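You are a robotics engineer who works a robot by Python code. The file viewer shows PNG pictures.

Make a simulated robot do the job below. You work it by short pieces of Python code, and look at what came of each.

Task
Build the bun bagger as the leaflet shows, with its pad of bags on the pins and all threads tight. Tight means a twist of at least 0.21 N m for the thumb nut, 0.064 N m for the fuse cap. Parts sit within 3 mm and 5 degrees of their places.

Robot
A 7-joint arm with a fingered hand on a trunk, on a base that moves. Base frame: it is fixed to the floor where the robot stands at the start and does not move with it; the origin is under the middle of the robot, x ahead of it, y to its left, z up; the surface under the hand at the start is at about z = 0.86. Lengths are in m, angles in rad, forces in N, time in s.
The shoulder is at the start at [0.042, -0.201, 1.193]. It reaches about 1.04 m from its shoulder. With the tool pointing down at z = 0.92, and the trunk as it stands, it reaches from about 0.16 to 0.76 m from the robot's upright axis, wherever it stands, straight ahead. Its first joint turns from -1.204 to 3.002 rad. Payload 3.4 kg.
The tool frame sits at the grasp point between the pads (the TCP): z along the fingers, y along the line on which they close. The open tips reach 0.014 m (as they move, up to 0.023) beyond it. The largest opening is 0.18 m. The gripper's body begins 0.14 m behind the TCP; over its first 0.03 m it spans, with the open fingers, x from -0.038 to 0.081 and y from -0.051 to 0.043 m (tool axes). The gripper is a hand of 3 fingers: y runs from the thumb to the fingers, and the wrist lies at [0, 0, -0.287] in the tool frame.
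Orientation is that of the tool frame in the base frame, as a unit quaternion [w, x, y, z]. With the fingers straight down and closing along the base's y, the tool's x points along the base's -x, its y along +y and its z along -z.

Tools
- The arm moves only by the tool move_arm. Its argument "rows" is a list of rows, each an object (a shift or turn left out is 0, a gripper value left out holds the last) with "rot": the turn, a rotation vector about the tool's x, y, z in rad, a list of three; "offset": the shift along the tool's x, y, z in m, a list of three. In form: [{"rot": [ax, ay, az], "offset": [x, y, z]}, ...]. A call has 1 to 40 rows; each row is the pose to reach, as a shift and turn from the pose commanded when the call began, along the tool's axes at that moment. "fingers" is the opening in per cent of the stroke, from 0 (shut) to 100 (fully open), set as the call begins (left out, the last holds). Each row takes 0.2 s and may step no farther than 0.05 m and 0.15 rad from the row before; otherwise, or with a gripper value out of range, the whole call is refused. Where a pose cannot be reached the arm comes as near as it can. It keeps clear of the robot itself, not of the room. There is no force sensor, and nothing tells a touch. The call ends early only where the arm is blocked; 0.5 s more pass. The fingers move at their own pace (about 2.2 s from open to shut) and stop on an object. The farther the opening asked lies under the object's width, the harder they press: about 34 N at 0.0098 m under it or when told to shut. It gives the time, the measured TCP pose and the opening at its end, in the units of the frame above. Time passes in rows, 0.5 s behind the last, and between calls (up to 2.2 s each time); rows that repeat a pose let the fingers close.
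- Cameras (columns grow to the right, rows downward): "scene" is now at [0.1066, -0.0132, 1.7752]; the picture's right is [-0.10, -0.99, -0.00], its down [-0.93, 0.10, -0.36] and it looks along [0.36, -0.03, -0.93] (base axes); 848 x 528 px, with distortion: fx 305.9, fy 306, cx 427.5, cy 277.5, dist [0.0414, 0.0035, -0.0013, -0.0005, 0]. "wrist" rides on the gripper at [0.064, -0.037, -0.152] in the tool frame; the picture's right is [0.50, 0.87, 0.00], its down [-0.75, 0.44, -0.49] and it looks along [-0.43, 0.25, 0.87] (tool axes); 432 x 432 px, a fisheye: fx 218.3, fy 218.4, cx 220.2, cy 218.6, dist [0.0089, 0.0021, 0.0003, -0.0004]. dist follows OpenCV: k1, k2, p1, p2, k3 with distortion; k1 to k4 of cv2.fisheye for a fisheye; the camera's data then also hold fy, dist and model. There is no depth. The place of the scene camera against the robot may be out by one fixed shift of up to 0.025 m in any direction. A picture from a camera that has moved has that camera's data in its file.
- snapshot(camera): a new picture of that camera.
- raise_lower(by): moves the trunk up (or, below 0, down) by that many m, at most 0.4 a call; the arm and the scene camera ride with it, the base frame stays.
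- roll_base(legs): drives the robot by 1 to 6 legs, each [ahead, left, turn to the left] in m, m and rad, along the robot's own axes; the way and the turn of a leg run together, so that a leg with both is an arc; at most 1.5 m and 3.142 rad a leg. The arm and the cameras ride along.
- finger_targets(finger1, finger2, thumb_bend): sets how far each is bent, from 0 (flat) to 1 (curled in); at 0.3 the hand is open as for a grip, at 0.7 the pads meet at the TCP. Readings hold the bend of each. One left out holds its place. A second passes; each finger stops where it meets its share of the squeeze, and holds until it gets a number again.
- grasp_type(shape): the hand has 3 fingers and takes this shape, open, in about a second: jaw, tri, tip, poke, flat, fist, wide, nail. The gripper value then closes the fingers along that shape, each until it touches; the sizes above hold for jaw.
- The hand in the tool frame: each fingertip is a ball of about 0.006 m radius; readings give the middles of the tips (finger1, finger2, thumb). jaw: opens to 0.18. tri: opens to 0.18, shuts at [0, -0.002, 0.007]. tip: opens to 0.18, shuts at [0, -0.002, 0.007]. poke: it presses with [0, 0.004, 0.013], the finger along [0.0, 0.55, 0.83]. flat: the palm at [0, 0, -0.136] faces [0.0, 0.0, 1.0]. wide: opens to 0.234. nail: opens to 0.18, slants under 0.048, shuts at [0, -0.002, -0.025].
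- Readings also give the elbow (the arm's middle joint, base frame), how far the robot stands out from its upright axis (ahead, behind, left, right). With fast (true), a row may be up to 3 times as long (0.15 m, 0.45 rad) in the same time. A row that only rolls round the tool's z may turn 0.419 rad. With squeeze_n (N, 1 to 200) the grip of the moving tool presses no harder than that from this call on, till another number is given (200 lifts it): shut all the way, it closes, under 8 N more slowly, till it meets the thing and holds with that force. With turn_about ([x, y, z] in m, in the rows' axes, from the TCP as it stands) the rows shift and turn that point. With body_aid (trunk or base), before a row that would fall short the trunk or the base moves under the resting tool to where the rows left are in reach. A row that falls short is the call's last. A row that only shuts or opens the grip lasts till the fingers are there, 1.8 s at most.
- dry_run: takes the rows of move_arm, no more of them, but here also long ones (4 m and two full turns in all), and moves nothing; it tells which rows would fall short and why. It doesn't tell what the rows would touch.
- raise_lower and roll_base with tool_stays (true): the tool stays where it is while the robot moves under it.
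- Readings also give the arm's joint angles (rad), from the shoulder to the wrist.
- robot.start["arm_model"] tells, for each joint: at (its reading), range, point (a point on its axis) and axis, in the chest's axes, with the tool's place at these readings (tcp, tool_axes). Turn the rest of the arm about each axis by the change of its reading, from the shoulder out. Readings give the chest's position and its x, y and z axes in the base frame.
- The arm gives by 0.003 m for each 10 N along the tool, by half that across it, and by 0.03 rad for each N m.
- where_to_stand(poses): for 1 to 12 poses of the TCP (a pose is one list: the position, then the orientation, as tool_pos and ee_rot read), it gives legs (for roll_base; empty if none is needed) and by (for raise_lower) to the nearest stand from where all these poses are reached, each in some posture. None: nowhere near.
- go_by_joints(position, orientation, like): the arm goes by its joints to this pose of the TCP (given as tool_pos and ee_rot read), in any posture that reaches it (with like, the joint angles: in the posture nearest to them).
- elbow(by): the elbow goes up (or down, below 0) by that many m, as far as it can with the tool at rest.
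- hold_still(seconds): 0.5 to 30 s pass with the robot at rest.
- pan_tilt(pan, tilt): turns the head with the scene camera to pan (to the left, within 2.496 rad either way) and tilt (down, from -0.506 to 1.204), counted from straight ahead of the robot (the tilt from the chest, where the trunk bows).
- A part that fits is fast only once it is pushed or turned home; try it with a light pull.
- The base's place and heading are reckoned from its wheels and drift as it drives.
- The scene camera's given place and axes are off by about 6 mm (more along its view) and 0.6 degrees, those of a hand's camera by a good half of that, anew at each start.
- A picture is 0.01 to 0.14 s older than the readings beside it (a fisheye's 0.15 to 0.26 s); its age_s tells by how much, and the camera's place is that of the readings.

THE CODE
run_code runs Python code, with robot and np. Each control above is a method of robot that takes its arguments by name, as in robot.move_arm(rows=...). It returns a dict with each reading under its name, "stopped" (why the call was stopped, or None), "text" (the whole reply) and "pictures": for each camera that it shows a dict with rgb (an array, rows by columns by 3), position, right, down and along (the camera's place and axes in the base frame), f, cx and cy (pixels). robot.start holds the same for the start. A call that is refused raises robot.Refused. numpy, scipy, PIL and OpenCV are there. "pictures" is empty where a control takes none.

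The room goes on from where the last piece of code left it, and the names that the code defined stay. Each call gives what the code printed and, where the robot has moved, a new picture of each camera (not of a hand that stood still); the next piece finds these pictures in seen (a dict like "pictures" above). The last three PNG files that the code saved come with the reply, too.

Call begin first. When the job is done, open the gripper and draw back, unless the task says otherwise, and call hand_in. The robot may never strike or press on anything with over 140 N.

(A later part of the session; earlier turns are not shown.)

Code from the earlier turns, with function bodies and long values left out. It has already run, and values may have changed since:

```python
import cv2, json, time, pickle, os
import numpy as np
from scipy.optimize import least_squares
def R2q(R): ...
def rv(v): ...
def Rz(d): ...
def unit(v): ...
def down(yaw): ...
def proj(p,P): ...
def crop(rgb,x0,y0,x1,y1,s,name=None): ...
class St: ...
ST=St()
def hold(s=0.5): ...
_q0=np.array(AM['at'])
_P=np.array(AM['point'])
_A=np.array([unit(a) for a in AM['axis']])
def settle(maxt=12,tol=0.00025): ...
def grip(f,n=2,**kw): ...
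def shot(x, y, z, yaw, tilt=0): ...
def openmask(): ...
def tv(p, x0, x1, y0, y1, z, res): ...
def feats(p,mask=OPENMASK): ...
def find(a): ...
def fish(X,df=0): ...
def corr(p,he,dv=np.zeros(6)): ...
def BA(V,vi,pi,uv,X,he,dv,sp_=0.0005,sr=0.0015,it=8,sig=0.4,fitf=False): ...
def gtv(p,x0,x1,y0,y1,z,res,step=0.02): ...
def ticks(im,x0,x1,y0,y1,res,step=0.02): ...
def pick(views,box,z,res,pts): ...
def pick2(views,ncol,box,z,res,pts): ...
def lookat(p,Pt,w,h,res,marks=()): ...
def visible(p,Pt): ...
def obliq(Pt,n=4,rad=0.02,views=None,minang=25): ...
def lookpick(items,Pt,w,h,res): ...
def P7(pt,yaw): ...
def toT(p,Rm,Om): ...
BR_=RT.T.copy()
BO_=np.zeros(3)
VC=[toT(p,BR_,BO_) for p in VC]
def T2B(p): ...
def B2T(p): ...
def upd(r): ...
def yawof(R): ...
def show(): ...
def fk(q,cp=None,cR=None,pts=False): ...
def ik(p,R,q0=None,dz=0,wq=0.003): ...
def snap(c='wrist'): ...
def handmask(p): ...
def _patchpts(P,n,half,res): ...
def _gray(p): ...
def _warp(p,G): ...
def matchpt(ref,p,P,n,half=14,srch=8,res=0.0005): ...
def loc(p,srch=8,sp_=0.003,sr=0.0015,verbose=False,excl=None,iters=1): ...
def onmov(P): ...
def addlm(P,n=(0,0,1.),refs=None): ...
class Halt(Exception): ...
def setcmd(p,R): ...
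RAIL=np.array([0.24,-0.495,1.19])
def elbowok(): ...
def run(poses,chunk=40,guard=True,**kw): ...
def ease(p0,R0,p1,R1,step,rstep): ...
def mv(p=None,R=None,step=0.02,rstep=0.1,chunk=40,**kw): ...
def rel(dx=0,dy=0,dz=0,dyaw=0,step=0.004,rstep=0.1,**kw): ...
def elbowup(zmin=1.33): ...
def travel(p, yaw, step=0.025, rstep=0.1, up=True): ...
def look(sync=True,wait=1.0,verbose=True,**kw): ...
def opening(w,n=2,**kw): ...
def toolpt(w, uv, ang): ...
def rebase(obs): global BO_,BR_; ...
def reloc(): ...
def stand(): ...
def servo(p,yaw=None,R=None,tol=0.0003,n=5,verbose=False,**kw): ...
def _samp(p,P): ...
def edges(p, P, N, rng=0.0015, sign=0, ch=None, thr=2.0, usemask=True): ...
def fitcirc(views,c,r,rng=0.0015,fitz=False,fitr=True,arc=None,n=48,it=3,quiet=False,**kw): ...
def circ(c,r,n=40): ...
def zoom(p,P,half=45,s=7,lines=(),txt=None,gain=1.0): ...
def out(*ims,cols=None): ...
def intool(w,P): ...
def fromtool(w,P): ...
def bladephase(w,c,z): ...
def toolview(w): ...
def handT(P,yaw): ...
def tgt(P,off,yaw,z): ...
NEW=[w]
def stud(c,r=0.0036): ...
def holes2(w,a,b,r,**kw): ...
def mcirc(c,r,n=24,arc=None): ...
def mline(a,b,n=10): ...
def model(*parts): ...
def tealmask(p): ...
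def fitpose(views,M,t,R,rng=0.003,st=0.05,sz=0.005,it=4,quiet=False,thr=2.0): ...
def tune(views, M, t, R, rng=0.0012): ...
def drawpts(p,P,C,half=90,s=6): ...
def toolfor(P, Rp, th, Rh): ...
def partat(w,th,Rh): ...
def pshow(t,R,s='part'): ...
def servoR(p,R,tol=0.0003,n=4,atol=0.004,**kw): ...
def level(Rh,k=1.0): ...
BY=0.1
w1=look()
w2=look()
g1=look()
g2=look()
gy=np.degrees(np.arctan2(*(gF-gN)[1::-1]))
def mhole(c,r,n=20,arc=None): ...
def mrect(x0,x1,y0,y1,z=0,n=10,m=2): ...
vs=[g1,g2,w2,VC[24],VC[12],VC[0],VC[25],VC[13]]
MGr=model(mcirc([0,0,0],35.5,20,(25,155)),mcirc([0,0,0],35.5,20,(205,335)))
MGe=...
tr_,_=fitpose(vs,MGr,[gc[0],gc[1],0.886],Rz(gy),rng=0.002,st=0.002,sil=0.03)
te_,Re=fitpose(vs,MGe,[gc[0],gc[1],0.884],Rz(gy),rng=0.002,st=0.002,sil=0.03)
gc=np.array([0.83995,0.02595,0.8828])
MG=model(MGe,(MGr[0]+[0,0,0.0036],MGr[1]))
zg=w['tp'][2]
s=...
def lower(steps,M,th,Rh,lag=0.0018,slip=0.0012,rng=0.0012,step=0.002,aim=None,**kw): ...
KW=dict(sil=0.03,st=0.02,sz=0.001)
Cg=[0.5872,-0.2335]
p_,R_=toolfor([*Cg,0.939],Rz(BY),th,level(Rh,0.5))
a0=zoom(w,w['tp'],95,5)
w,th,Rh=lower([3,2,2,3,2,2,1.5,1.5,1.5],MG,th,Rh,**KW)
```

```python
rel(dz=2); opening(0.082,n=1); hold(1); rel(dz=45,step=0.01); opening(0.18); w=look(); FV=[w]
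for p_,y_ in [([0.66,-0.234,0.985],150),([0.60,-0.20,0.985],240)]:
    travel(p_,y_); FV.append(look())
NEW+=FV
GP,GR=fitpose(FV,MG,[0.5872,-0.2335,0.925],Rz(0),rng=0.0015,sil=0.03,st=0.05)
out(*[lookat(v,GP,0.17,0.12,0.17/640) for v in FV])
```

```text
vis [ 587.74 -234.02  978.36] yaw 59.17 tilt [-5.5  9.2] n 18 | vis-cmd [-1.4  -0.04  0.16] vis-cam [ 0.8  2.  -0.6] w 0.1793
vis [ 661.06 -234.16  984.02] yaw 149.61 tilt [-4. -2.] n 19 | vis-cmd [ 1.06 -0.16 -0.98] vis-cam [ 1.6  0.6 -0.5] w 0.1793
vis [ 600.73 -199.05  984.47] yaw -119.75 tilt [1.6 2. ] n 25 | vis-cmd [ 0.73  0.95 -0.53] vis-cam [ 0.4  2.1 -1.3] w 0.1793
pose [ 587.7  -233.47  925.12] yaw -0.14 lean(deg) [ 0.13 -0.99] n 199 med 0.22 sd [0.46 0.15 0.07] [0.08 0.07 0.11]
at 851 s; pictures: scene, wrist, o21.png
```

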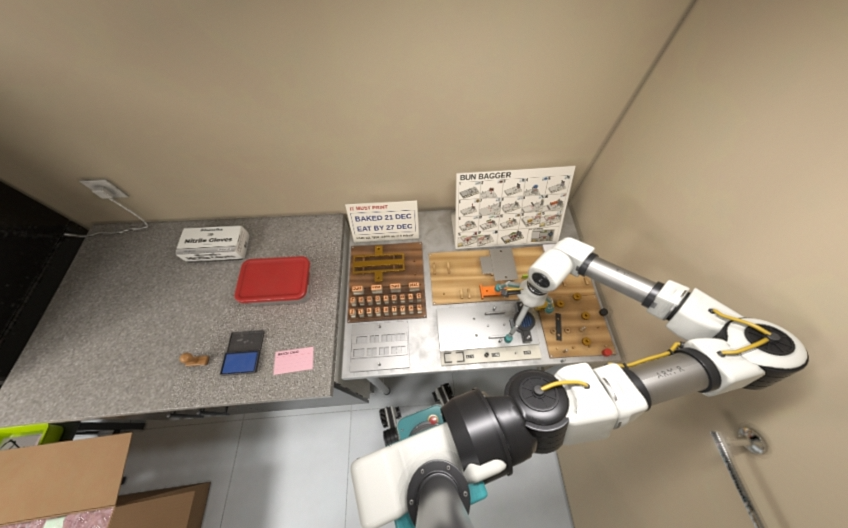

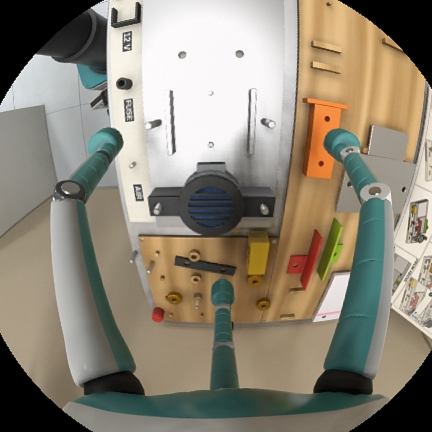

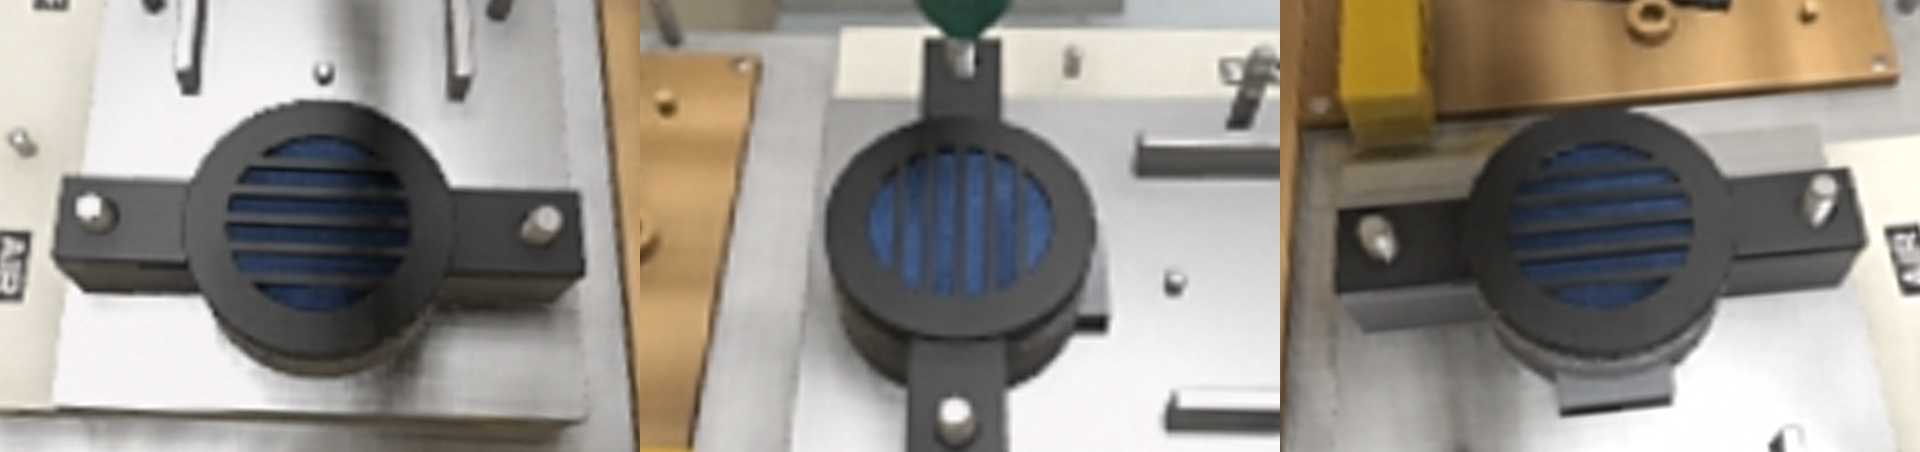

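```python
NUT=dict(A=[0.6565,-0.3927],B=[0.6806,-0.4604],C=[0.6059,-0.4701],D=[0.515,-0.4432])
opening(0.06); travel([0.62,-0.40,0.97],240); n0=look(); show()
travel([0.64,-0.44,0.945],240); n1=look(); show()
travel([0.6059,-0.45,0.93],180); n2=look(); show()
vs=[n0,n1,n2]+[VC[i] for i in (3,4,9,16,20,21)]
MN=model(mcirc([0,0,0],13.2,36),mhole([0,0,0],4.0,16))
for k in NUT:
    t,_=fitpose(vs,MN,[*NUT[k],0.881],np.eye(3),rng=0.0015,st=0.002,sil=0.03); NUT[k]=t
out(*[lookat(v,NUT[k],0.05,0.05,0.05/400,marks=[NUT[k]]) for k in 'CD' for v in (n0,n1,n2,VC[17])],cols=4)
```

```text
vis [ 620.77 -399.73  970.76] yaw -119.81 tilt [ 0.8 -5.4] n 16 | vis-cmd [0.77 0.27 0.76] vis-cam [ 0.7  1.2 -1.3] w 0.0604
p [ 619.2 -402.9  971.5] yaw -119.9 z [ 0.003 -0.005 -1.   ] w 0.0604 q [ 1.2   1.95 -1.58  1.76 -1.51  1.19 -2.54] elb [ 0.29  -0.455  1.393] trunk [-0.456, 0.087] t 857.8
vis [ 638.95 -438.55  944.94] yaw -120.11 tilt [4.1 1. ] n 11 | vis-cmd [-1.05  1.45 -0.06] vis-cam [ 1.1  2.2 -1.4] w 0.0604
p [ 637.7 -441.4  946. ] yaw -120.0 z [ 0.004 -0.    -1.   ] w 0.0604 q [ 1.18  1.9  -1.61  1.61 -1.46  1.14 -2.66] elb [ 0.307 -0.452  1.385] trunk [-0.456, 0.087] t 860.1
vis [ 606.91 -451.28  930.81] yaw -179.88 tilt [-0.8  1.1] n 9 | vis-cmd [ 1.01 -1.28  0.81] vis-cam [ 1.4  2.5 -1.6] w 0.0604
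p [ 606.  -454.6  931.7] yaw -179.9 z [ 0.     0.002 -1.   ] w 0.0604 q [ 1.14  1.95 -1.68  1.63 -1.43  1.05 -1.67] elb [ 0.293 -0.451  1.397] trunk [-0.456, 0.087] t 864.4
pose [ 656.   -392.64  880.2 ] yaw 29.88 lean(deg) [-0. -0.] n 281 med 0.31 sd [0.11 0.11 1.93] [0.06 0.06 0.31]
pose [ 680.8  -460.2   881.71] yaw -0.05 lean(deg) [-0.01  0.02] n 241 med 0.27 sd [  0.11   0.11 751.1 ] [0.07 0.1  0.26]
pose [ 606.06 -468.52  883.14] yaw 0.35 lean(deg) [0.01 0.01] n 242 med 0.32 sd [  0.11   0.11 660.47] [0.08 0.11 0.29]
pose [ 514.75 -443.31  883.27] yaw -0.05 lean(deg) [0.01 0.  ] n 207 med 0.27 sd [  0.11   0.11 739.52] [0.16 0.1  0.28]
at 864 s; pictures: scene, wrist, o22.png
```

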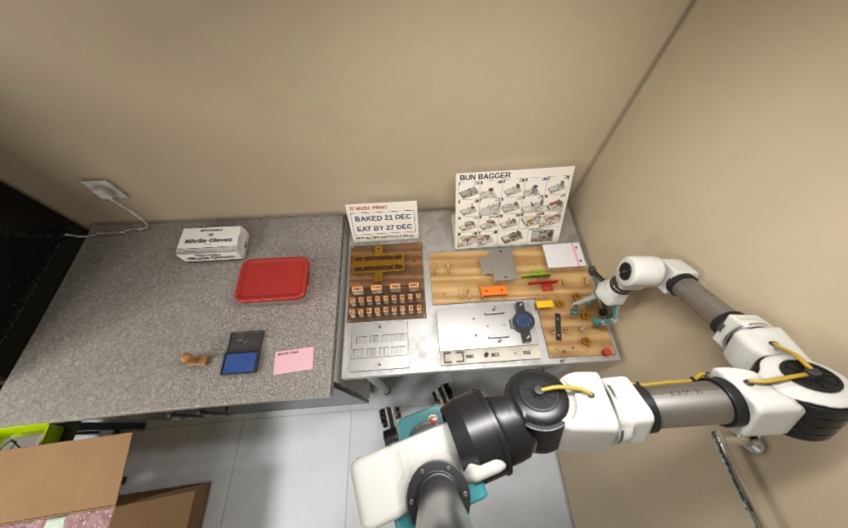

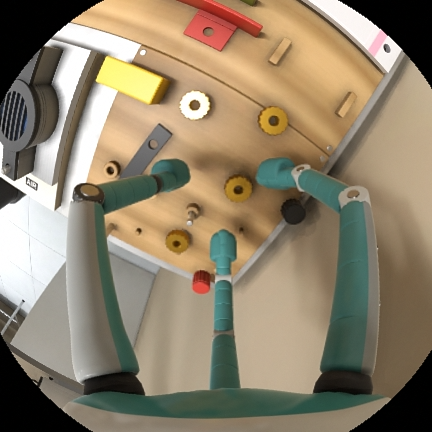

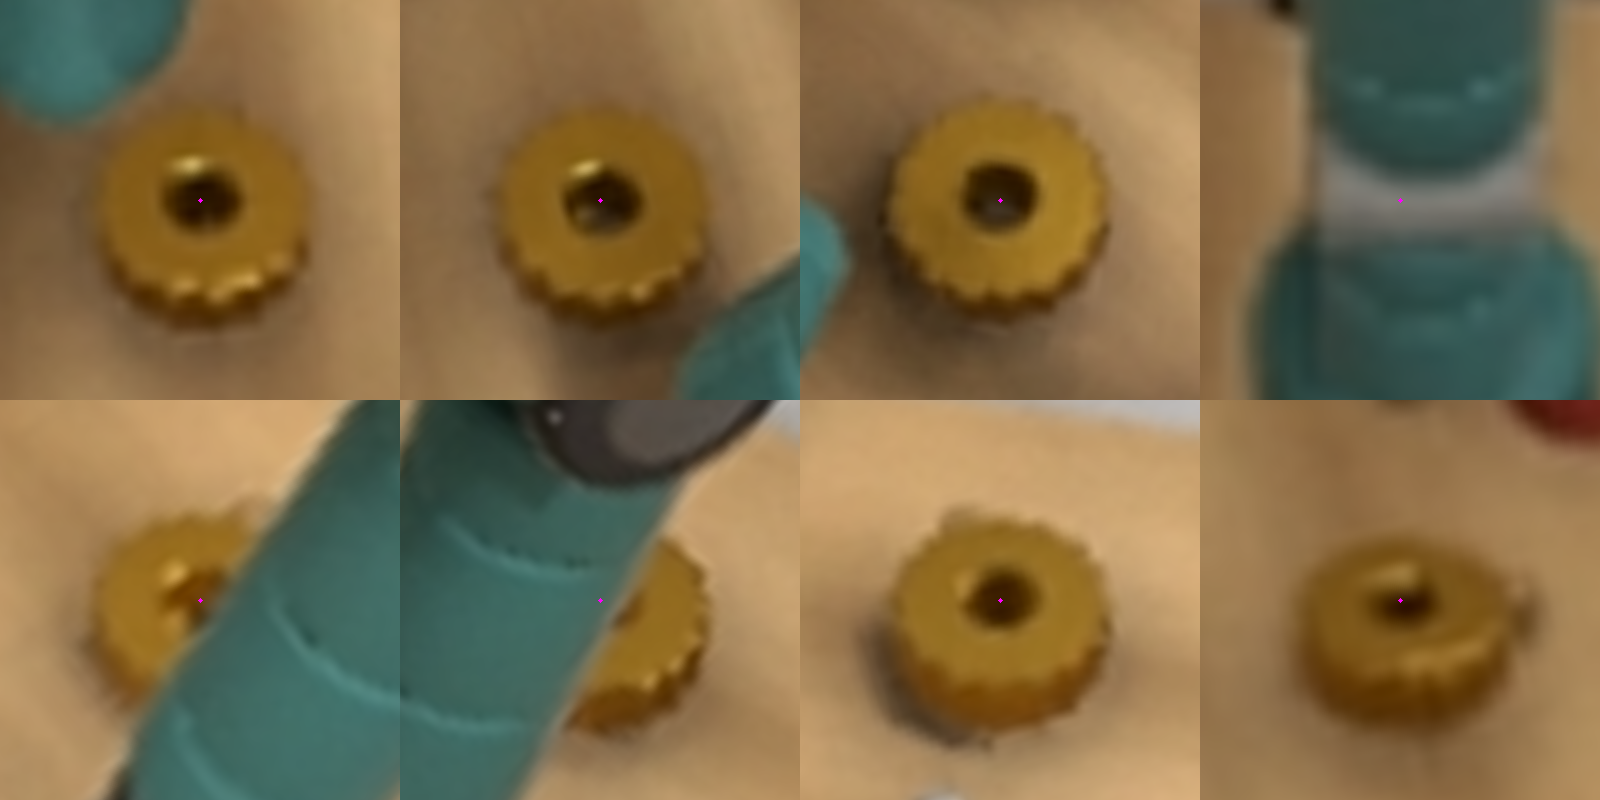

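```python
src=r'''
def fitcyl(views,c,r,h,rng=0.0015,ch=None,sign=0,it=4,fix=(),bottom=True,n=48,quiet=False,thr=2.0,sig=None):
    # c: centre of the top; returns c,r,h
    if isinstance(views,dict): views=[views]
    views=[tealmask(v) for v in views]; x=np.r_[c,r,h].astype(float); x0=x.copy(); a=np.linspace(0,2*np.pi,n,endpoint=False); N=np.c_[np.cos(a),np.sin(a),0*a]
    def pts(x,low): return x[:3]+x[3]*N-np.outer(low*x[4],[0,0,1.])
    for k in range(it):
        ob=[]
        for v in views:
            low=(((v['position']-(x[:3]+x[3]*N))*N).sum(1)>0)*1.; P=pts(x,low)
            d,s=edges(v,P,N,max(0.0009,rng*0.6**k),ch=ch,sign=sign,thr=thr); ok=(s>0)&(bottom|(low==0))
            if ok.sum()<5: continue
            U=proj(v,P+d[:,None]*N); Tn=proj(v,P+d[:,None]*N+1e-4*np.cross(N,[0,0,1.]))-U; Tn/=np.linalg.norm(Tn,axis=1)[:,None]
            ob.append((v,low,ok,U[ok],np.c_[-Tn[:,1],Tn[:,0]][ok]))
        if not ob: print('fitcyl: no edges'); return x[:3],x[3],x[4]
        f=lambda x:np.concatenate([((proj(v,pts(x,low)[ok])-U)*nn).sum(1) for v,low,ok,U,nn in ob])
        pw=np.array([1e5 if nm in fix else 100 for nm in 'xyzrh']); w=np.ones(len(f(x)))
        for j in range(4):
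            s=least_squares(lambda x:np.r_[f(x)*w/0.4,(x-x0)*pw],x,x_scale=1e-3); x=s.x; e=f(x); w=1/np.sqrt(1+(e/0.3)**2)
    sd=np.sqrt(np.diag(np.linalg.inv(s.jac.T@s.jac)))
    if not quiet: print('cyl',(x[:3]*1000).round(2),'d %.2f h %.2f'%(x[3]*2000,x[4]*1000),'n',len(e),'med %.2f'%np.median(np.abs(e)),'sd',(sd*1000).round(2))
    return x[:3],x[3],x[4]
def cylines(c,r,h): return [circ(c,r),circ(np.array(c)-[0,0,h],r)]
'''
open('/workdir/lib12.py','w').write(src); exec(src)
def goodviews(P,views,rad=0.016,maxd=0.42): return [v for v in views if np.linalg.norm(v['position']-P)<maxd and all(visible(v,np.array(P)+d) for d in ([0,0,0],[rad,0,0],[-rad,0,0],[0,rad,0],[0,-rad,0]))]
ALLV=VC+[n0,n1,n2]+NEW+[w1,w2]
for k in NUT:
    vs=goodviews(NUT[k],ALLV); print(k,len(vs),end=' '); NUT[k],r_,h_=fitcyl(vs,[*NUT[k][:2],0.881],0.0135,0.012,ch=[0,0,1],sign=1)
out(*[zoom(v,NUT['D'],18,11,cylines(NUT['D'],r_,h_)) for v in vs[:8]],cols=4)
```

```text
A 24 cyl [ 656.33 -392.91  881.26] d 29.05 h 5.32 n 956 med 0.28 sd [0.03 0.04 0.12 0.04 0.23]
B 17 cyl [ 680.76 -461.28  880.92] d 28.31 h 7.61 n 725 med 0.23 sd [0.04 0.05 0.16 0.05 0.25]
C 11 cyl [ 605.45 -469.67  880.52] d 28.75 h 6.82 n 471 med 0.23 sd [0.06 0.06 0.2  0.05 0.3 ]
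D 13 cyl [ 513.69 -444.07  880.94] d 27.77 h 8.25 n 557 med 0.21 sd [0.07 0.06 0.17 0.06 0.26]
at 864 s; pictures: o23.png
```

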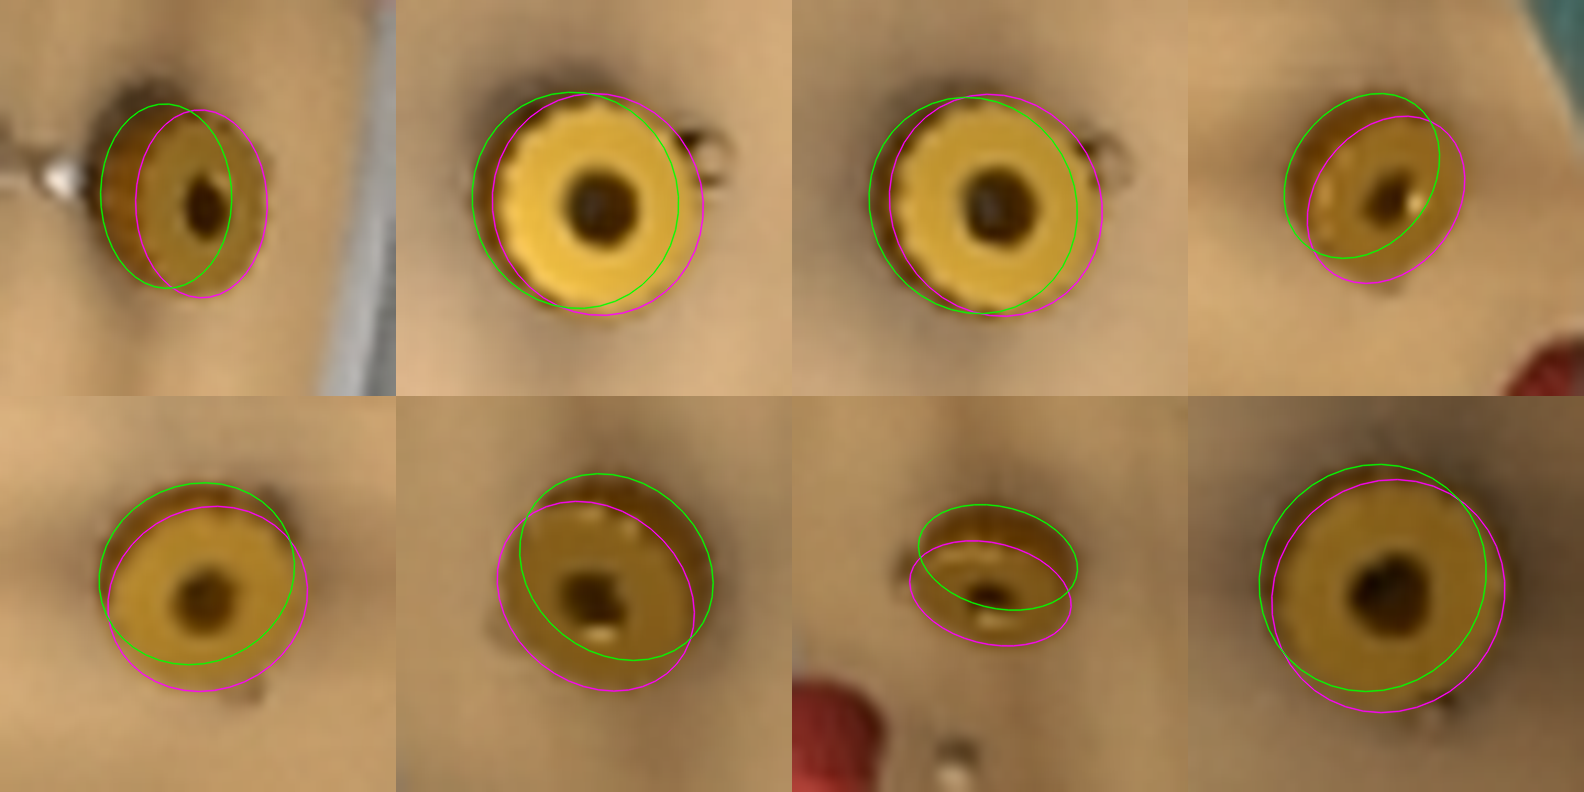

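```python
def probe(z0,z1,step=1.0):
    mv([ST.cp_[0],ST.cp_[1],z0],step=0.008); look(verbose=False); o=[]
    while ST.cp_[2]>z1:
        rel(dz=-step); w=look(sync=False,verbose=False,wait=0.6); L=w['tp'][2]-ST.cp_[2]; o.append((round(ST.cp_[2]*1000,1),round(w['tp'][2]*1000,1)))
        if L>0.0016: break
    print(o); rel(dz=30,step=0.008); return w
rel(dz=45,step=0.012); opening(0.027); travel([0.60,-0.2,0.985],150); travel([0.60,0.0,0.96],150); w=probe(0.911,0.900)
a0=zoom(w,w['tp'],60,5)
travel([0.80,-0.05,0.94],150); w=probe(0.888,0.876)
out(a0,zoom(w,w['tp'],60,5)); show()
```

```text
[(np.float64(909.2), np.float64(910.1)), (np.float64(908.2), np.float64(908.9)), (np.float64(907.2), np.float64(907.6)), (np.float64(906.2), np.float64(906.8)), (np.float64(905.2), np.float64(906.7)), (np.float64(904.2), np.float64(906.8))]
[(np.float64(886.9), np.float64(887.9)), (np.float64(885.9), np.float64(886.5)), (np.float64(884.9), np.float64(885.0)), (np.float64(883.9), np.float64(883.5)), (np.float64(882.9), np.float64(883.2)), (np.float64(881.9), np.float64(883.0)), (np.float64(880.9), np.float64(882.3)), (np.float64(879.9), np.float64(882.7))]
p [797.6 -51.7 910.7] yaw 149.9 z [-0.001 -0.002 -1.   ] w 0.0281 q [ 1.34  1.04 -1.65  1.55 -1.7   1.29 -0.24] elb [ 0.582 -0.315  1.305] trunk [-0.463, 0.079] t 901.8
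at 902 s; pictures: scene, wrist, o24.png
```

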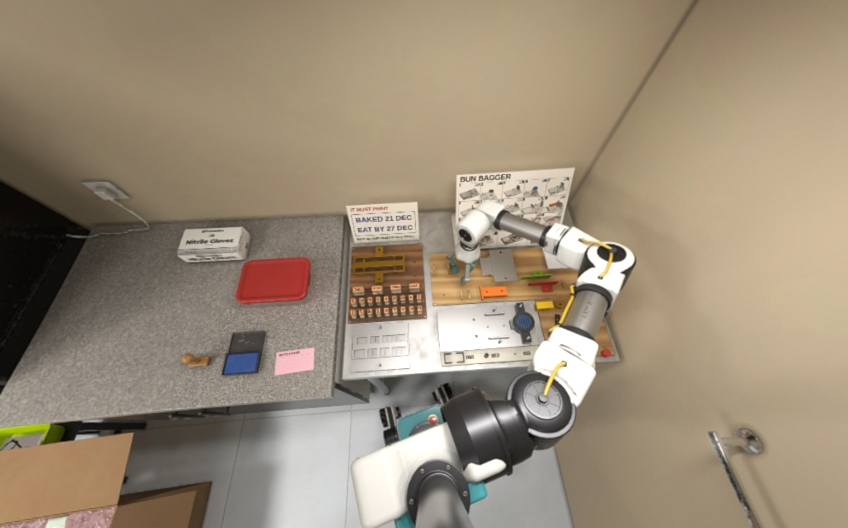

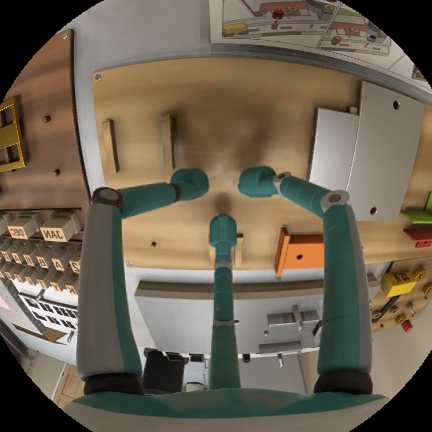

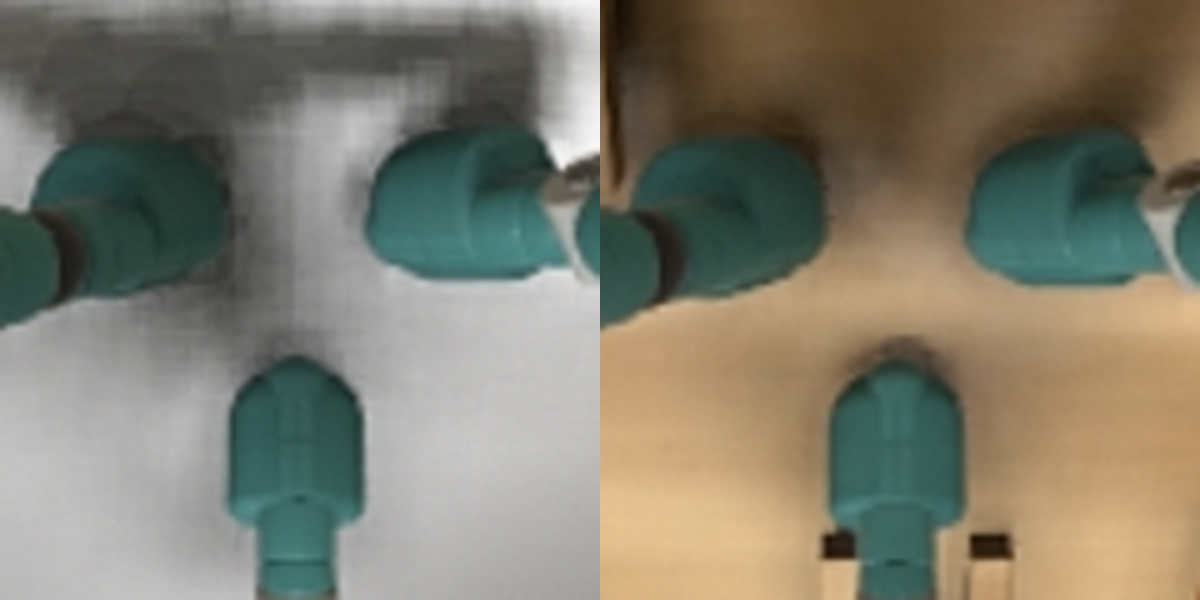

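```python
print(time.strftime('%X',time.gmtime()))
src=r'''
def nutfit(w,h,quiet=False):
    t=toolview(w); c,r,_=fitcyl(t,h,0.0138,0.009,ch=[0,0,1],sign=1,fix='zrh',quiet=True,rng=0.002)
    c2,r2=fitcirc(t,c,0.0043,rng=0.0015,sign=1,usemask=False,quiet=True)
    if not quiet: print('nut rim',(c*1000).round(2),'hole',(c2*1000).round(2),'d %.1f'%(r2*2000))
    return c2
def picknut(k,yaw,wopen=0.036,dz=0.0053,sq=8):
    P=NUT[k]; opening(wopen); travel([P[0],P[1],0.935],yaw); w=look()
    mv([P[0],P[1],0.91],yaw,step=0.008); w=look(); c,_,_=fitcyl(w,[P[0],P[1],0.8807],0.0138,0.009,ch=[0,0,1],sign=1,fix='zrh')
    w=servoR([c[0],c[1],0.902],down(yaw),tol=0.0005,n=2,atol=0.02)
    mv([c[0],c[1],0.8807+dz],step=0.005); w=look()
    if abs(w['tp'][2]-0.8807-dz)>0.0005: mv([c[0],c[1],0.8807+dz]); w=look()
    zg=w['tp'][2]; grip(0,n=1,squeeze_n=sq); hold(1.5); print(ST.w)
    rel(dz=15); w=look(); h=nutfit(w,[0,0.001,0.8807-zg]); return w,h
'''
open('/workdir/lib13.py','w').write(src); exec(src)
travel([0.72,-0.2,0.97],160); travel([0.62,-0.42,0.96],180)
w,h=picknut('C',180); t=toolview(w)
out(zoom(t,h,40,8,cylines(h,0.0138,0.012)+[circ(h,0.0043)]))
```

```text
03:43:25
vis [ 612.77 -458.28  938.85] yaw -179.29 tilt [1.6 2.8] n 11 | vis-cmd [ 7.32 11.39  3.85] vis-cam [ 1.   2.5 -1.2] w 0.0371
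vis [ 607.35 -462.65  914.28] yaw -179.28 tilt [11.6 -3.7] n 11 | vis-cmd [1.9  7.02 4.28] vis-cam [ 1.1  1.8 -1.8] w 0.0371
cyl [ 605.16 -469.82  880.7 ] d 27.60 h 9.00 n 40 med 0.37 sd [0.13 0.12 0.01 0.01 0.01]
STOPPED: stopped in row 3: the arm was blocked; the commanded pose is now the measured one
Traceback (most recent call last):
  File "code71", line 20, in <module>
    w,h=picknut('C',180); t=toolview(w)
        ~~~~~~~^^^^^^^^^
Halt: stopped in row 3: the arm was blocked; the commanded pose is now the measured one
at 916 s; pictures: scene, wrist
```

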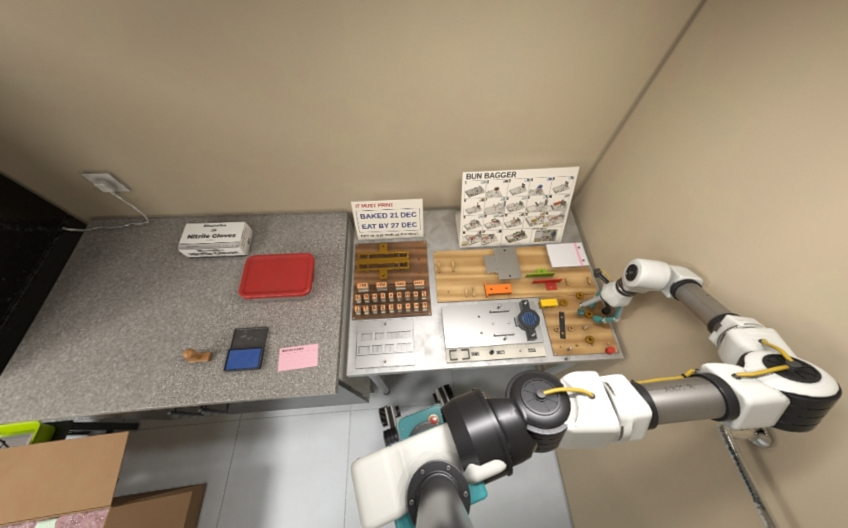

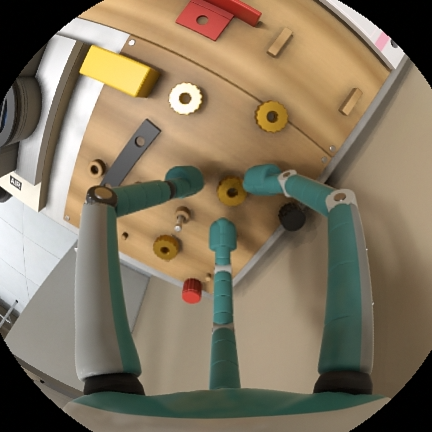

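```python
show(); print(ST.r['stands out'],ST.r['chest axes'],ST.r['text'][:300])
qb=ST.q.copy(); J=fk(ST.q,pts=True)[2]; print(J)
Sb=snap('scene')
mv(ST.cp_+[0,0.05,0.025],step=0.01); hold(4); settle(); w=look(); show(); print(ST.r['chest axes'],ST.r['robot x, y, heading'])
out(crop(Sb,560,200,848,450,4))
```

```text
p [ 605.3 -459.9  911.7] yaw -178.4 z [ 0.02   0.009 -1.   ] w 0.0371 q [ 1.22  1.9  -1.82  1.5  -1.36  1.   -1.82] elb [ 0.301 -0.454  1.371] trunk [-0.45, 0.093] t 916.0
[0.31, 0.291, 0.269, 0.778] [[0.9199, 0.3921, -0.0024], [-0.3921, 0.9198, -0.0158], [-0.004, 0.0155, 0.9999]] clock: 916.0
tool_pos: [0.6596, -0.3764, 0.9107]
ee_rot: [-0.005, 0.997, 0.078, 0.01]
width: 0.0371
shape: jaw
bend: [0.62, 0.62, 0.62]
fingertips: [[0.0208, 0.0121, 0.0075], [-0.0209, 0.0119, 0.0071], [0.0007, -0.0242, 0.007]]
joint angles: [1.22, 1.904, -1.815, 1.499, -1.356, 0.997, -1.815]
elbow:
[[ 0.2578  0.0246  1.3461]
 [ 0.2781 -0.0474  1.3476]
 [ 0.2735 -0.1618  1.3627]
 [ 0.2894 -0.432   1.3806]
 [ 0.3809 -0.4834  1.3264]
 [ 0.5963 -0.4611  1.2006]
 [ 0.5977 -0.4606  1.1455]]
vis [ 610.74 -412.42  930.92] yaw -178.40 tilt [18.3 12.8] n 10 | vis-cmd [ 5.46 -2.49 -5.81] vis-cam [ 1.1  1.5 -1.2] w 0.0371
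p [ 609.  -415.8  932.3] yaw -178.3 z [ 0.019  0.013 -1.   ] w 0.0371 q [ 1.17  1.96 -1.67  1.74 -1.48  1.06 -1.58] elb [ 0.289 -0.452  1.39 ] trunk [-0.45, 0.093] t 925.2
[[0.9195, 0.393, -0.0051], [-0.393, 0.9195, 0.0068], [0.0073, -0.0042, 1.0]] [0.198, 0.1473, 0.4]
at 925 s; pictures: scene, wrist, o25.png
```

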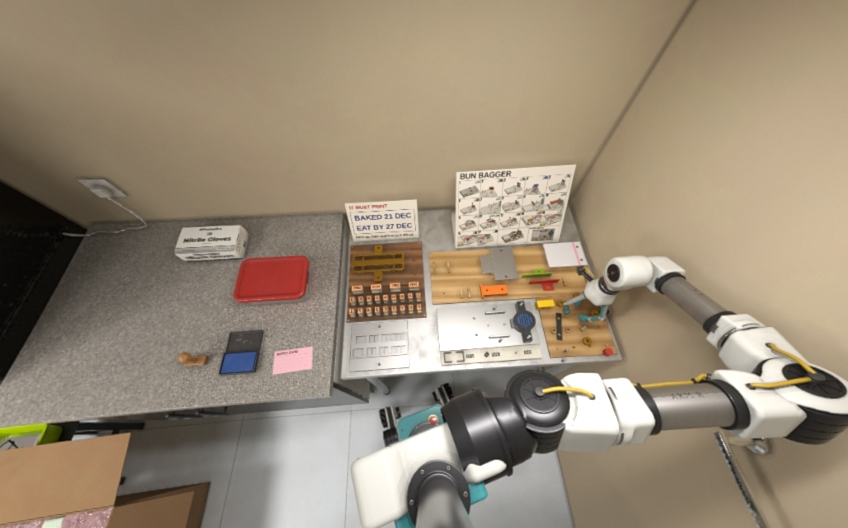

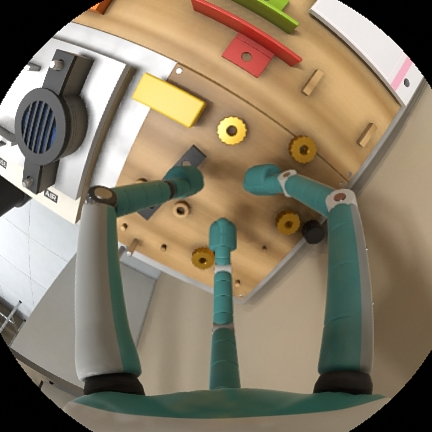

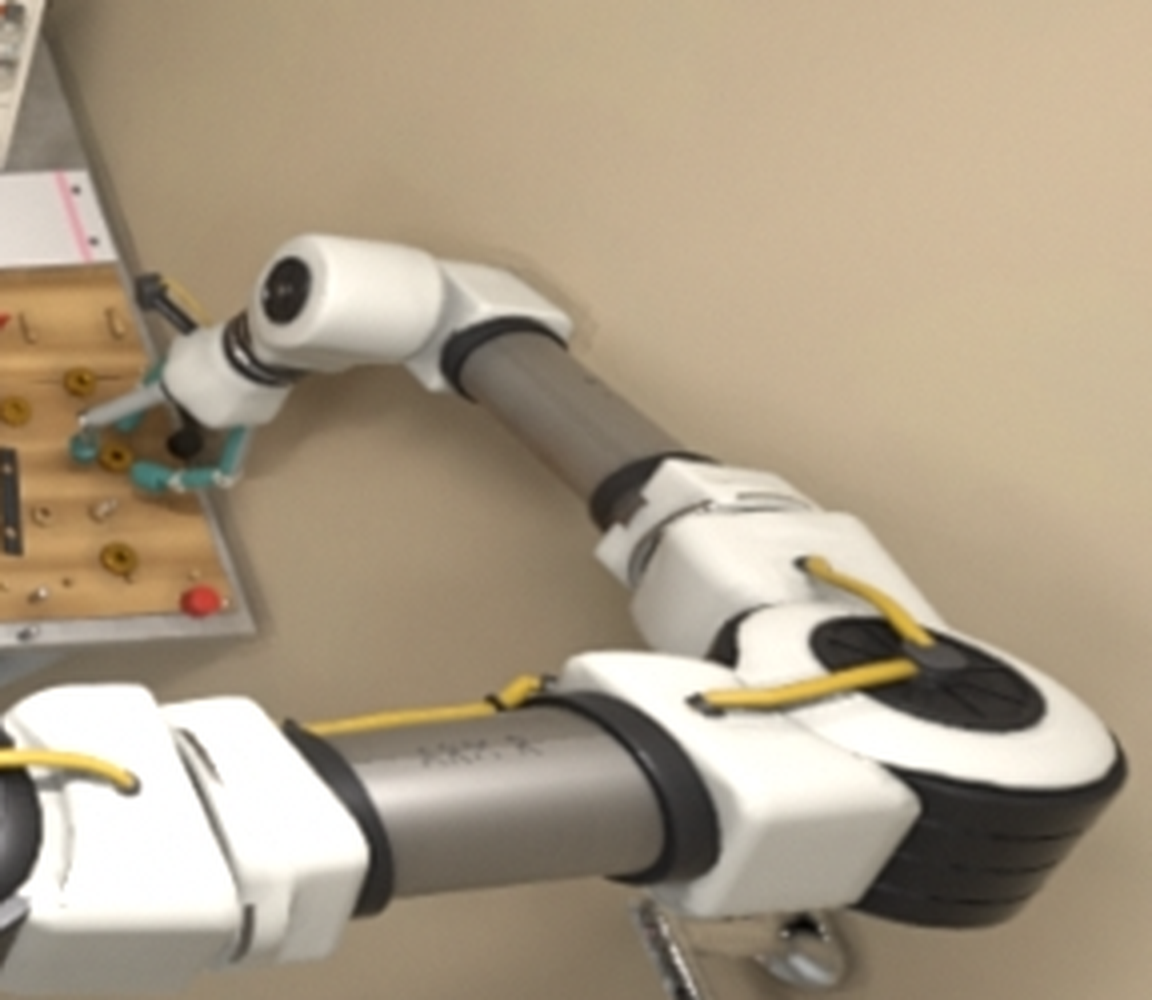

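```python
src=r'''
WALL=-0.556
def links(q):
    R=np.eye(3); t=np.zeros(3); J=[]; A=[]
    for i in range(7):
        J.append(ST.cp+ST.cR@(R@_P[i]+t)); A.append(ST.cR@R@_A[i])
        Ri=rv(_A[i]*(q[i]-_q0[i])); t=t+R@(_P[i]-Ri@_P[i]); R=R@Ri
    return np.array(J),np.array(A)
def support(q,d):
    # how far each part of the arm stands out along d
    J,A=links(q); d=unit(d); p,R=fk(q)
    def cyl(c,a,r,h0,h1): k=a@d; return c@d+max(h0*k,h1*k)+r*np.sqrt(max(0,1-k*k))
    L=(J[5]-J[4])@A[4]; T=J[4]+L*A[4]; o=unit(T-J[5]); e=np.cross(o,A[4])
    box=lambda c,ax,hs: c@d+sum(h*abs(a@d) for a,h in zip(ax,hs))
    return dict(elbow=cyl(J[3],A[3],0.066,-0.05,0.05),fore=cyl(J[4],A[4],0.058,-0.06,0.06),tube=cyl(J[4],A[4],0.042,0,L),bracket=box(T,[o,e,A[4]],[0.04,0.042,0.042]),wrist=cyl(J[5],o,0.046,-0.048,0.03),hand=cyl(p,R[:,2],0.052,-0.25,-0.135),cam=(p+R@np.array([0.066,-0.038,-0.162]))@d+0.022)
def wallgap(q=None):
    s=support(ST.q if q is None else q,[0,-1,0]); k=max(s,key=s.get); return -WALL-s[k],k
def elbowok():
    e=ST.el; d=np.linalg.norm([max(0,e[0]-RAIL[0]),e[1]-RAIL[1],e[2]-RAIL[2]])
    return wallgap()[0]>0.010 and d>0.125
def gobj(q):
    p,R=fk(q); pb=BR_.T@(p-BO_); r=upd(robot.go_by_joints(position=pb.tolist(),orientation=R2q(BR_.T@R),like=[float(a) for a in q])); setcmd(ST.p,ST.R); return r
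'''
open('/workdir/lib14.py','w').write(src); exec(src)
s=open('/workdir/lib7.py').read(); s=s.replace("    if sync and w['nl']>=3: setcmd","    if sync and w['nl']>=3 and np.linalg.norm(w['tp']-ST.cp_)>0.0045 and not kw.get('free') and not ST.free: raise Halt('tool is %.1f mm off its aim: touching something?'%(np.linalg.norm(w['tp']-ST.cp_)*1000))\n    if sync and w['nl']>=3: setcmd")
s=s[:s.index("def elbowok")]+s[s.index("def run("):]
open('/workdir/lib7.py','w').write(s); exec(s); ST.free=False
stand(); hd=np.radians(15.8); dr=[np.sin(hd),-np.cos(hd),0]; ax=np.array([0.216,0.122,0])
print('now',{k:round(v-ax@dr,3) for k,v in support(ST.q,dr).items()},ST.r['stands out'],wallgap())
travel([0.70,-0.2,1.02],120); print({k:round(v-ax@dr,3) for k,v in support(ST.q,dr).items()},ST.r['stands out'],wallgap()); show()
qa=np.array([1.55,0.85,-1.5,1.6,-1.6,1.2,0.0]); qm=qa.copy(); qm[5]=0.25; qn=qm.copy(); qn[4]=0.0; qn[5]=0.0; qo=qm.copy(); qo[4]=1.55; qo[5]=-0.25; qf=qo.copy(); qf[5]=-1.4
for q in (qa,qm,qn,qo,qf): p,R=fk(q); print(p.round(3),R[:,2].round(2),round(yawof(R)),wallgap(q))
```

```text
stand [0.215 0.119] 15.5 shoulder [ 0.289 -0.074  1.344]
now {'elbow': np.float64(0.645), 'fore': np.float64(0.703), 'tube': np.float64(0.727), 'bracket': np.float64(0.74), 'wrist': np.float64(0.663), 'hand': np.float64(0.674), 'cam': np.float64(0.623)} [0.325, 0.291, 0.268, 0.736] (np.float64(0.009307653756799206), 'fore')
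{'elbow': np.float64(0.658), 'fore': np.float64(0.659), 'tube': np.float64(0.623), 'bracket': np.float64(0.555), 'wrist': np.float64(0.484), 'hand': np.float64(0.493), 'cam': np.float64(0.517)} [0.451, 0.29, 0.268, 0.66] (np.float64(0.054672267660835216), 'elbow')
p [ 697.2 -202.6 1020.5] yaw 119.9 z [ 0.002 -0.001 -1.   ] w 0.0371 q [ 1.23  1.57 -1.32  1.92 -1.61  1.48  0.1 ] elb [ 0.424 -0.432  1.343] trunk [-0.45, 0.093] t 929.1
[0.85  0.166 1.097] [ 0.23  0.35 -0.91] 149 (np.float64(0.23263758111697813), 'elbow')
[0.933 0.306 1.303] [ 0.51  0.84 -0.19] 149 (np.float64(0.23263758111697813), 'elbow')
[0.99  0.273 1.442] [0.52 0.85 0.06] 58 (np.float64(0.23263758111697813), 'elbow')
[1.045 0.238 1.304] [ 0.51  0.84 -0.19] -31 (np.float64(0.23263758111697813), 'elbow')
[0.933 0.051 1.08 ] [ 0.12  0.19 -0.97] -31 (np.float64(0.23263758111697813), 'elbow')
at 929 s; pictures: scene, wrist
```

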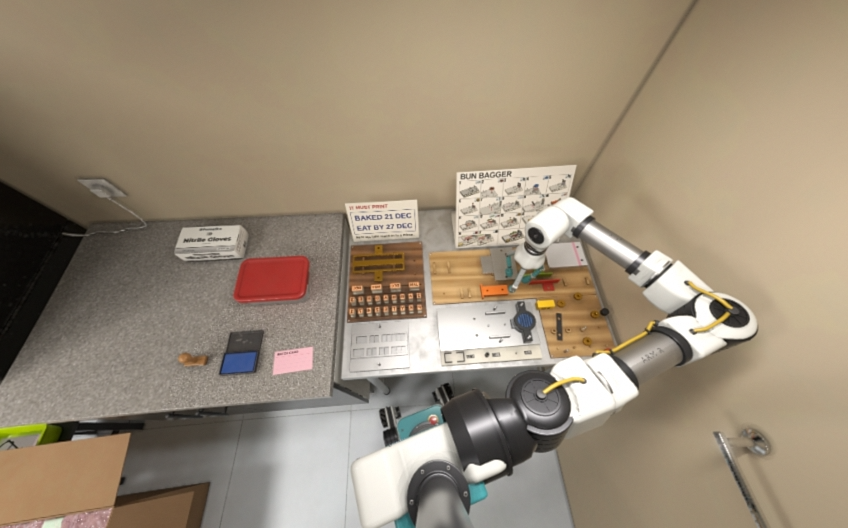

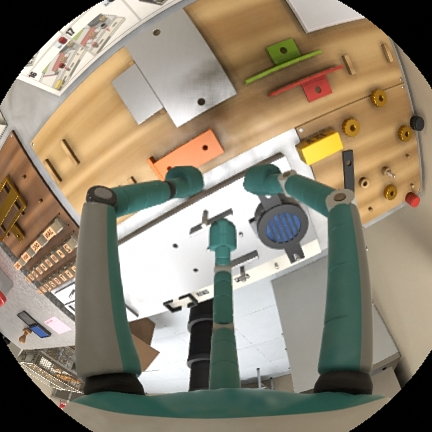

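```python
b4=[1.6,0.8,-1.45,2.0]
seq=[b4+[-1.6,1.3,0.0],b4+[-1.6,0.75,0.0],b4+[-1.6,0.25,0.0],b4+[-0.8,0.2,0.0],b4+[0,0.15,0.0],b4+[0.8,-0.2,0.0],b4+[1.55,-0.3,0.0],b4+[1.55,-0.9,0.0],b4+[1.55,-1.5,0.0]]
for q in seq: p,R=fk(np.array(q)); print(p.round(3),R[:,2].round(2),round(yawof(R)),round(max(support(np.array(q),[1,0,0]).values()),3))
```

```text
[0.675 0.224 1.131] [ 0.13  0.37 -0.92] 175 0.75
[0.678 0.347 1.227] [ 0.14  0.8  -0.58] 177 0.75
[0.67  0.4   1.359] [ 0.12  0.99 -0.13] 179 0.75
[0.64  0.397 1.435] [-0.04  1.   -0.03] 143 0.763
[0.679 0.388 1.499] [-0.06  0.99  0.11] 99 0.754
[0.814 0.379 1.448] [ 0.24  0.97 -0.01] 34 0.832
[0.801 0.384 1.357] [ 0.12  0.98 -0.18] -1 0.837
[0.808 0.305 1.207] [ 0.14  0.7  -0.7 ] -4 0.84
[0.8   0.156 1.127] [ 0.11  0.18 -0.98] -5 0.836
at 929 s; pictures: none, as the robot has not moved
```

```python
travel([0.70,0.0,1.10],150); show()
for q in seq:
    r=gobj(np.array(q)); print(ST.q.round(2),ST.p.round(3),r['stopped'])
    if r['stopped']: break
settle(); show()
```

```text
p [ 695.7   -3.5 1100.2] yaw 149.9 z [-0.006  0.    -1.   ] w 0.0371 q [ 1.47  1.1  -1.31  1.96 -1.55  1.75  0.09] elb [ 0.575 -0.332  1.326] trunk [-0.45, 0.093] t 932.1
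[ 1.55  0.78 -1.41  2.01 -1.64  1.32  0.02] [0.676 0.229 1.126] None
[ 1.56  0.78 -1.4   2.   -1.64  0.79  0.02] [0.68  0.349 1.231] None
[ 1.57  0.79 -1.43  2.01 -1.7   0.26  0.08] [0.67  0.404 1.365] None
[ 1.54  0.79 -1.42  2.01 -0.91  0.2   0.07] [0.639 0.399 1.455] None
[ 1.54  0.78 -1.4   1.97 -0.23  0.18  0.2 ] [0.678 0.392 1.541] None
[ 1.54  0.79 -1.41  2.01  0.79 -0.22 -0.03] [0.815 0.382 1.496] None
[ 1.63  0.8  -1.52  2.02  1.48 -0.25  0.07] [0.801 0.385 1.422] None
[ 1.61  0.8  -1.43  2.01  1.55 -0.92  0.02] [0.807 0.306 1.283] None
[ 1.59  0.8  -1.42  2.01  1.55 -1.52  0.01] [0.801 0.158 1.192] None
p [ 801.3  157.6 1192.5] yaw -5.1 z [ 0.114  0.184 -0.976] w 0.0371 q [ 1.59  0.8  -1.42  2.01  1.55 -1.52  0.01] elb [ 0.637 -0.233  1.414] trunk [-0.513, 0.03] t 953.8
at 954 s; pictures: scene, wrist
```

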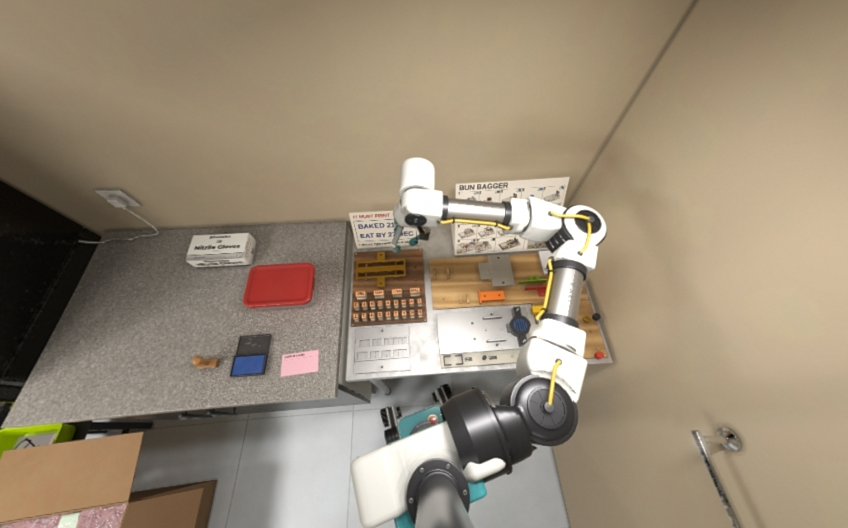

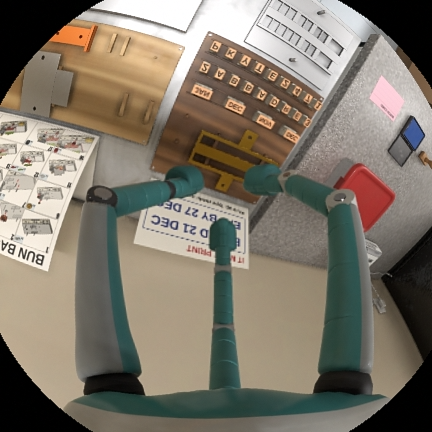

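```python
ST.yaw=-5; ST.free=True
travel([0.70,-0.1,1.05],-60); travel([0.62,-0.36,0.98],-120); settle(); w=look(); ST.free=False; show(); print(wallgap(),ST.r['stands out'])
rebase([w]) if False else None
for n,P,y in [('C',[0.6055,-0.4697,0.886],-180),('cap',[0.473,-0.498,0.892],-180),('pad',[0.855,-0.45,0.89],-120),('pin2',[0.457,-0.349,0.89],-120)]:
    q,e=ik(np.array(P),down(y)); print(n,round(e,4),q.round(2),{k:round(-WALL-v,3) for k,v in support(q,[0,-1,0]).items()})
bx=(0.43,0.76,-0.57,-0.30); out(gtv(w,*bx,0.88,0.0005),gtv(VC[16],*bx,0.88,0.0005))
```

```text
vis [ 619.22 -357.24  978.28] yaw -120.33 tilt [5.1 0.1] n 16 | vis-cmd [-0.78  2.76 -1.72] vis-cam [ 1.1  2.  -1.4] w 0.0371
p [ 618.  -360.8  978.8] yaw -120.5 z [ 0.004 -0.    -1.   ] w 0.0371 q [ 1.17  1.9  -1.72  2.2   1.33 -1.06  1.16] elb [ 0.307 -0.451  1.447] trunk [-0.518, 0.025] t 965.3
(np.float64(0.026446276541781555), 'elbow') [0.329, 0.291, 0.268, 0.652]
C 0.0 [ 1.13  1.79 -1.93  1.81  1.45 -0.79  1.9 ] {'elbow': np.float64(0.027), 'fore': np.float64(0.024), 'tube': np.float64(0.053), 'bracket': np.float64(0.092), 'wrist': np.float64(0.026), 'hand': np.float64(0.034), 'cam': np.float64(0.102)}
cap 0.0001 [ 1.26  2.09 -2.15  1.97  1.34 -0.74  1.79] {'elbow': np.float64(0.032), 'fore': np.float64(0.021), 'tube': np.float64(0.045), 'bracket': np.float64(0.07), 'wrist': np.float64(0.001), 'hand': np.float64(0.006), 'cam': np.float64(0.074)}
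pad 0.0002 [ 1.09  1.17 -1.57  0.95  1.68 -1.11  0.55] {'elbow': np.float64(0.123), 'fore': np.float64(0.107), 'tube': np.float64(0.124), 'bracket': np.float64(0.131), 'wrist': np.float64(0.057), 'hand': np.float64(0.054), 'cam': np.float64(0.16)}
pin2 0.0001 [ 1.19  2.05 -2.27  2.33  0.82 -0.75  1.35] {'elbow': np.float64(0.031), 'fore': np.float64(0.049), 'tube': np.float64(0.093), 'bracket': np.float64(0.181), 'wrist': np.float64(0.141), 'hand': np.float64(0.155), 'cam': np.float64(0.261)}
at 965 s; pictures: scene, wrist, o26.png
```

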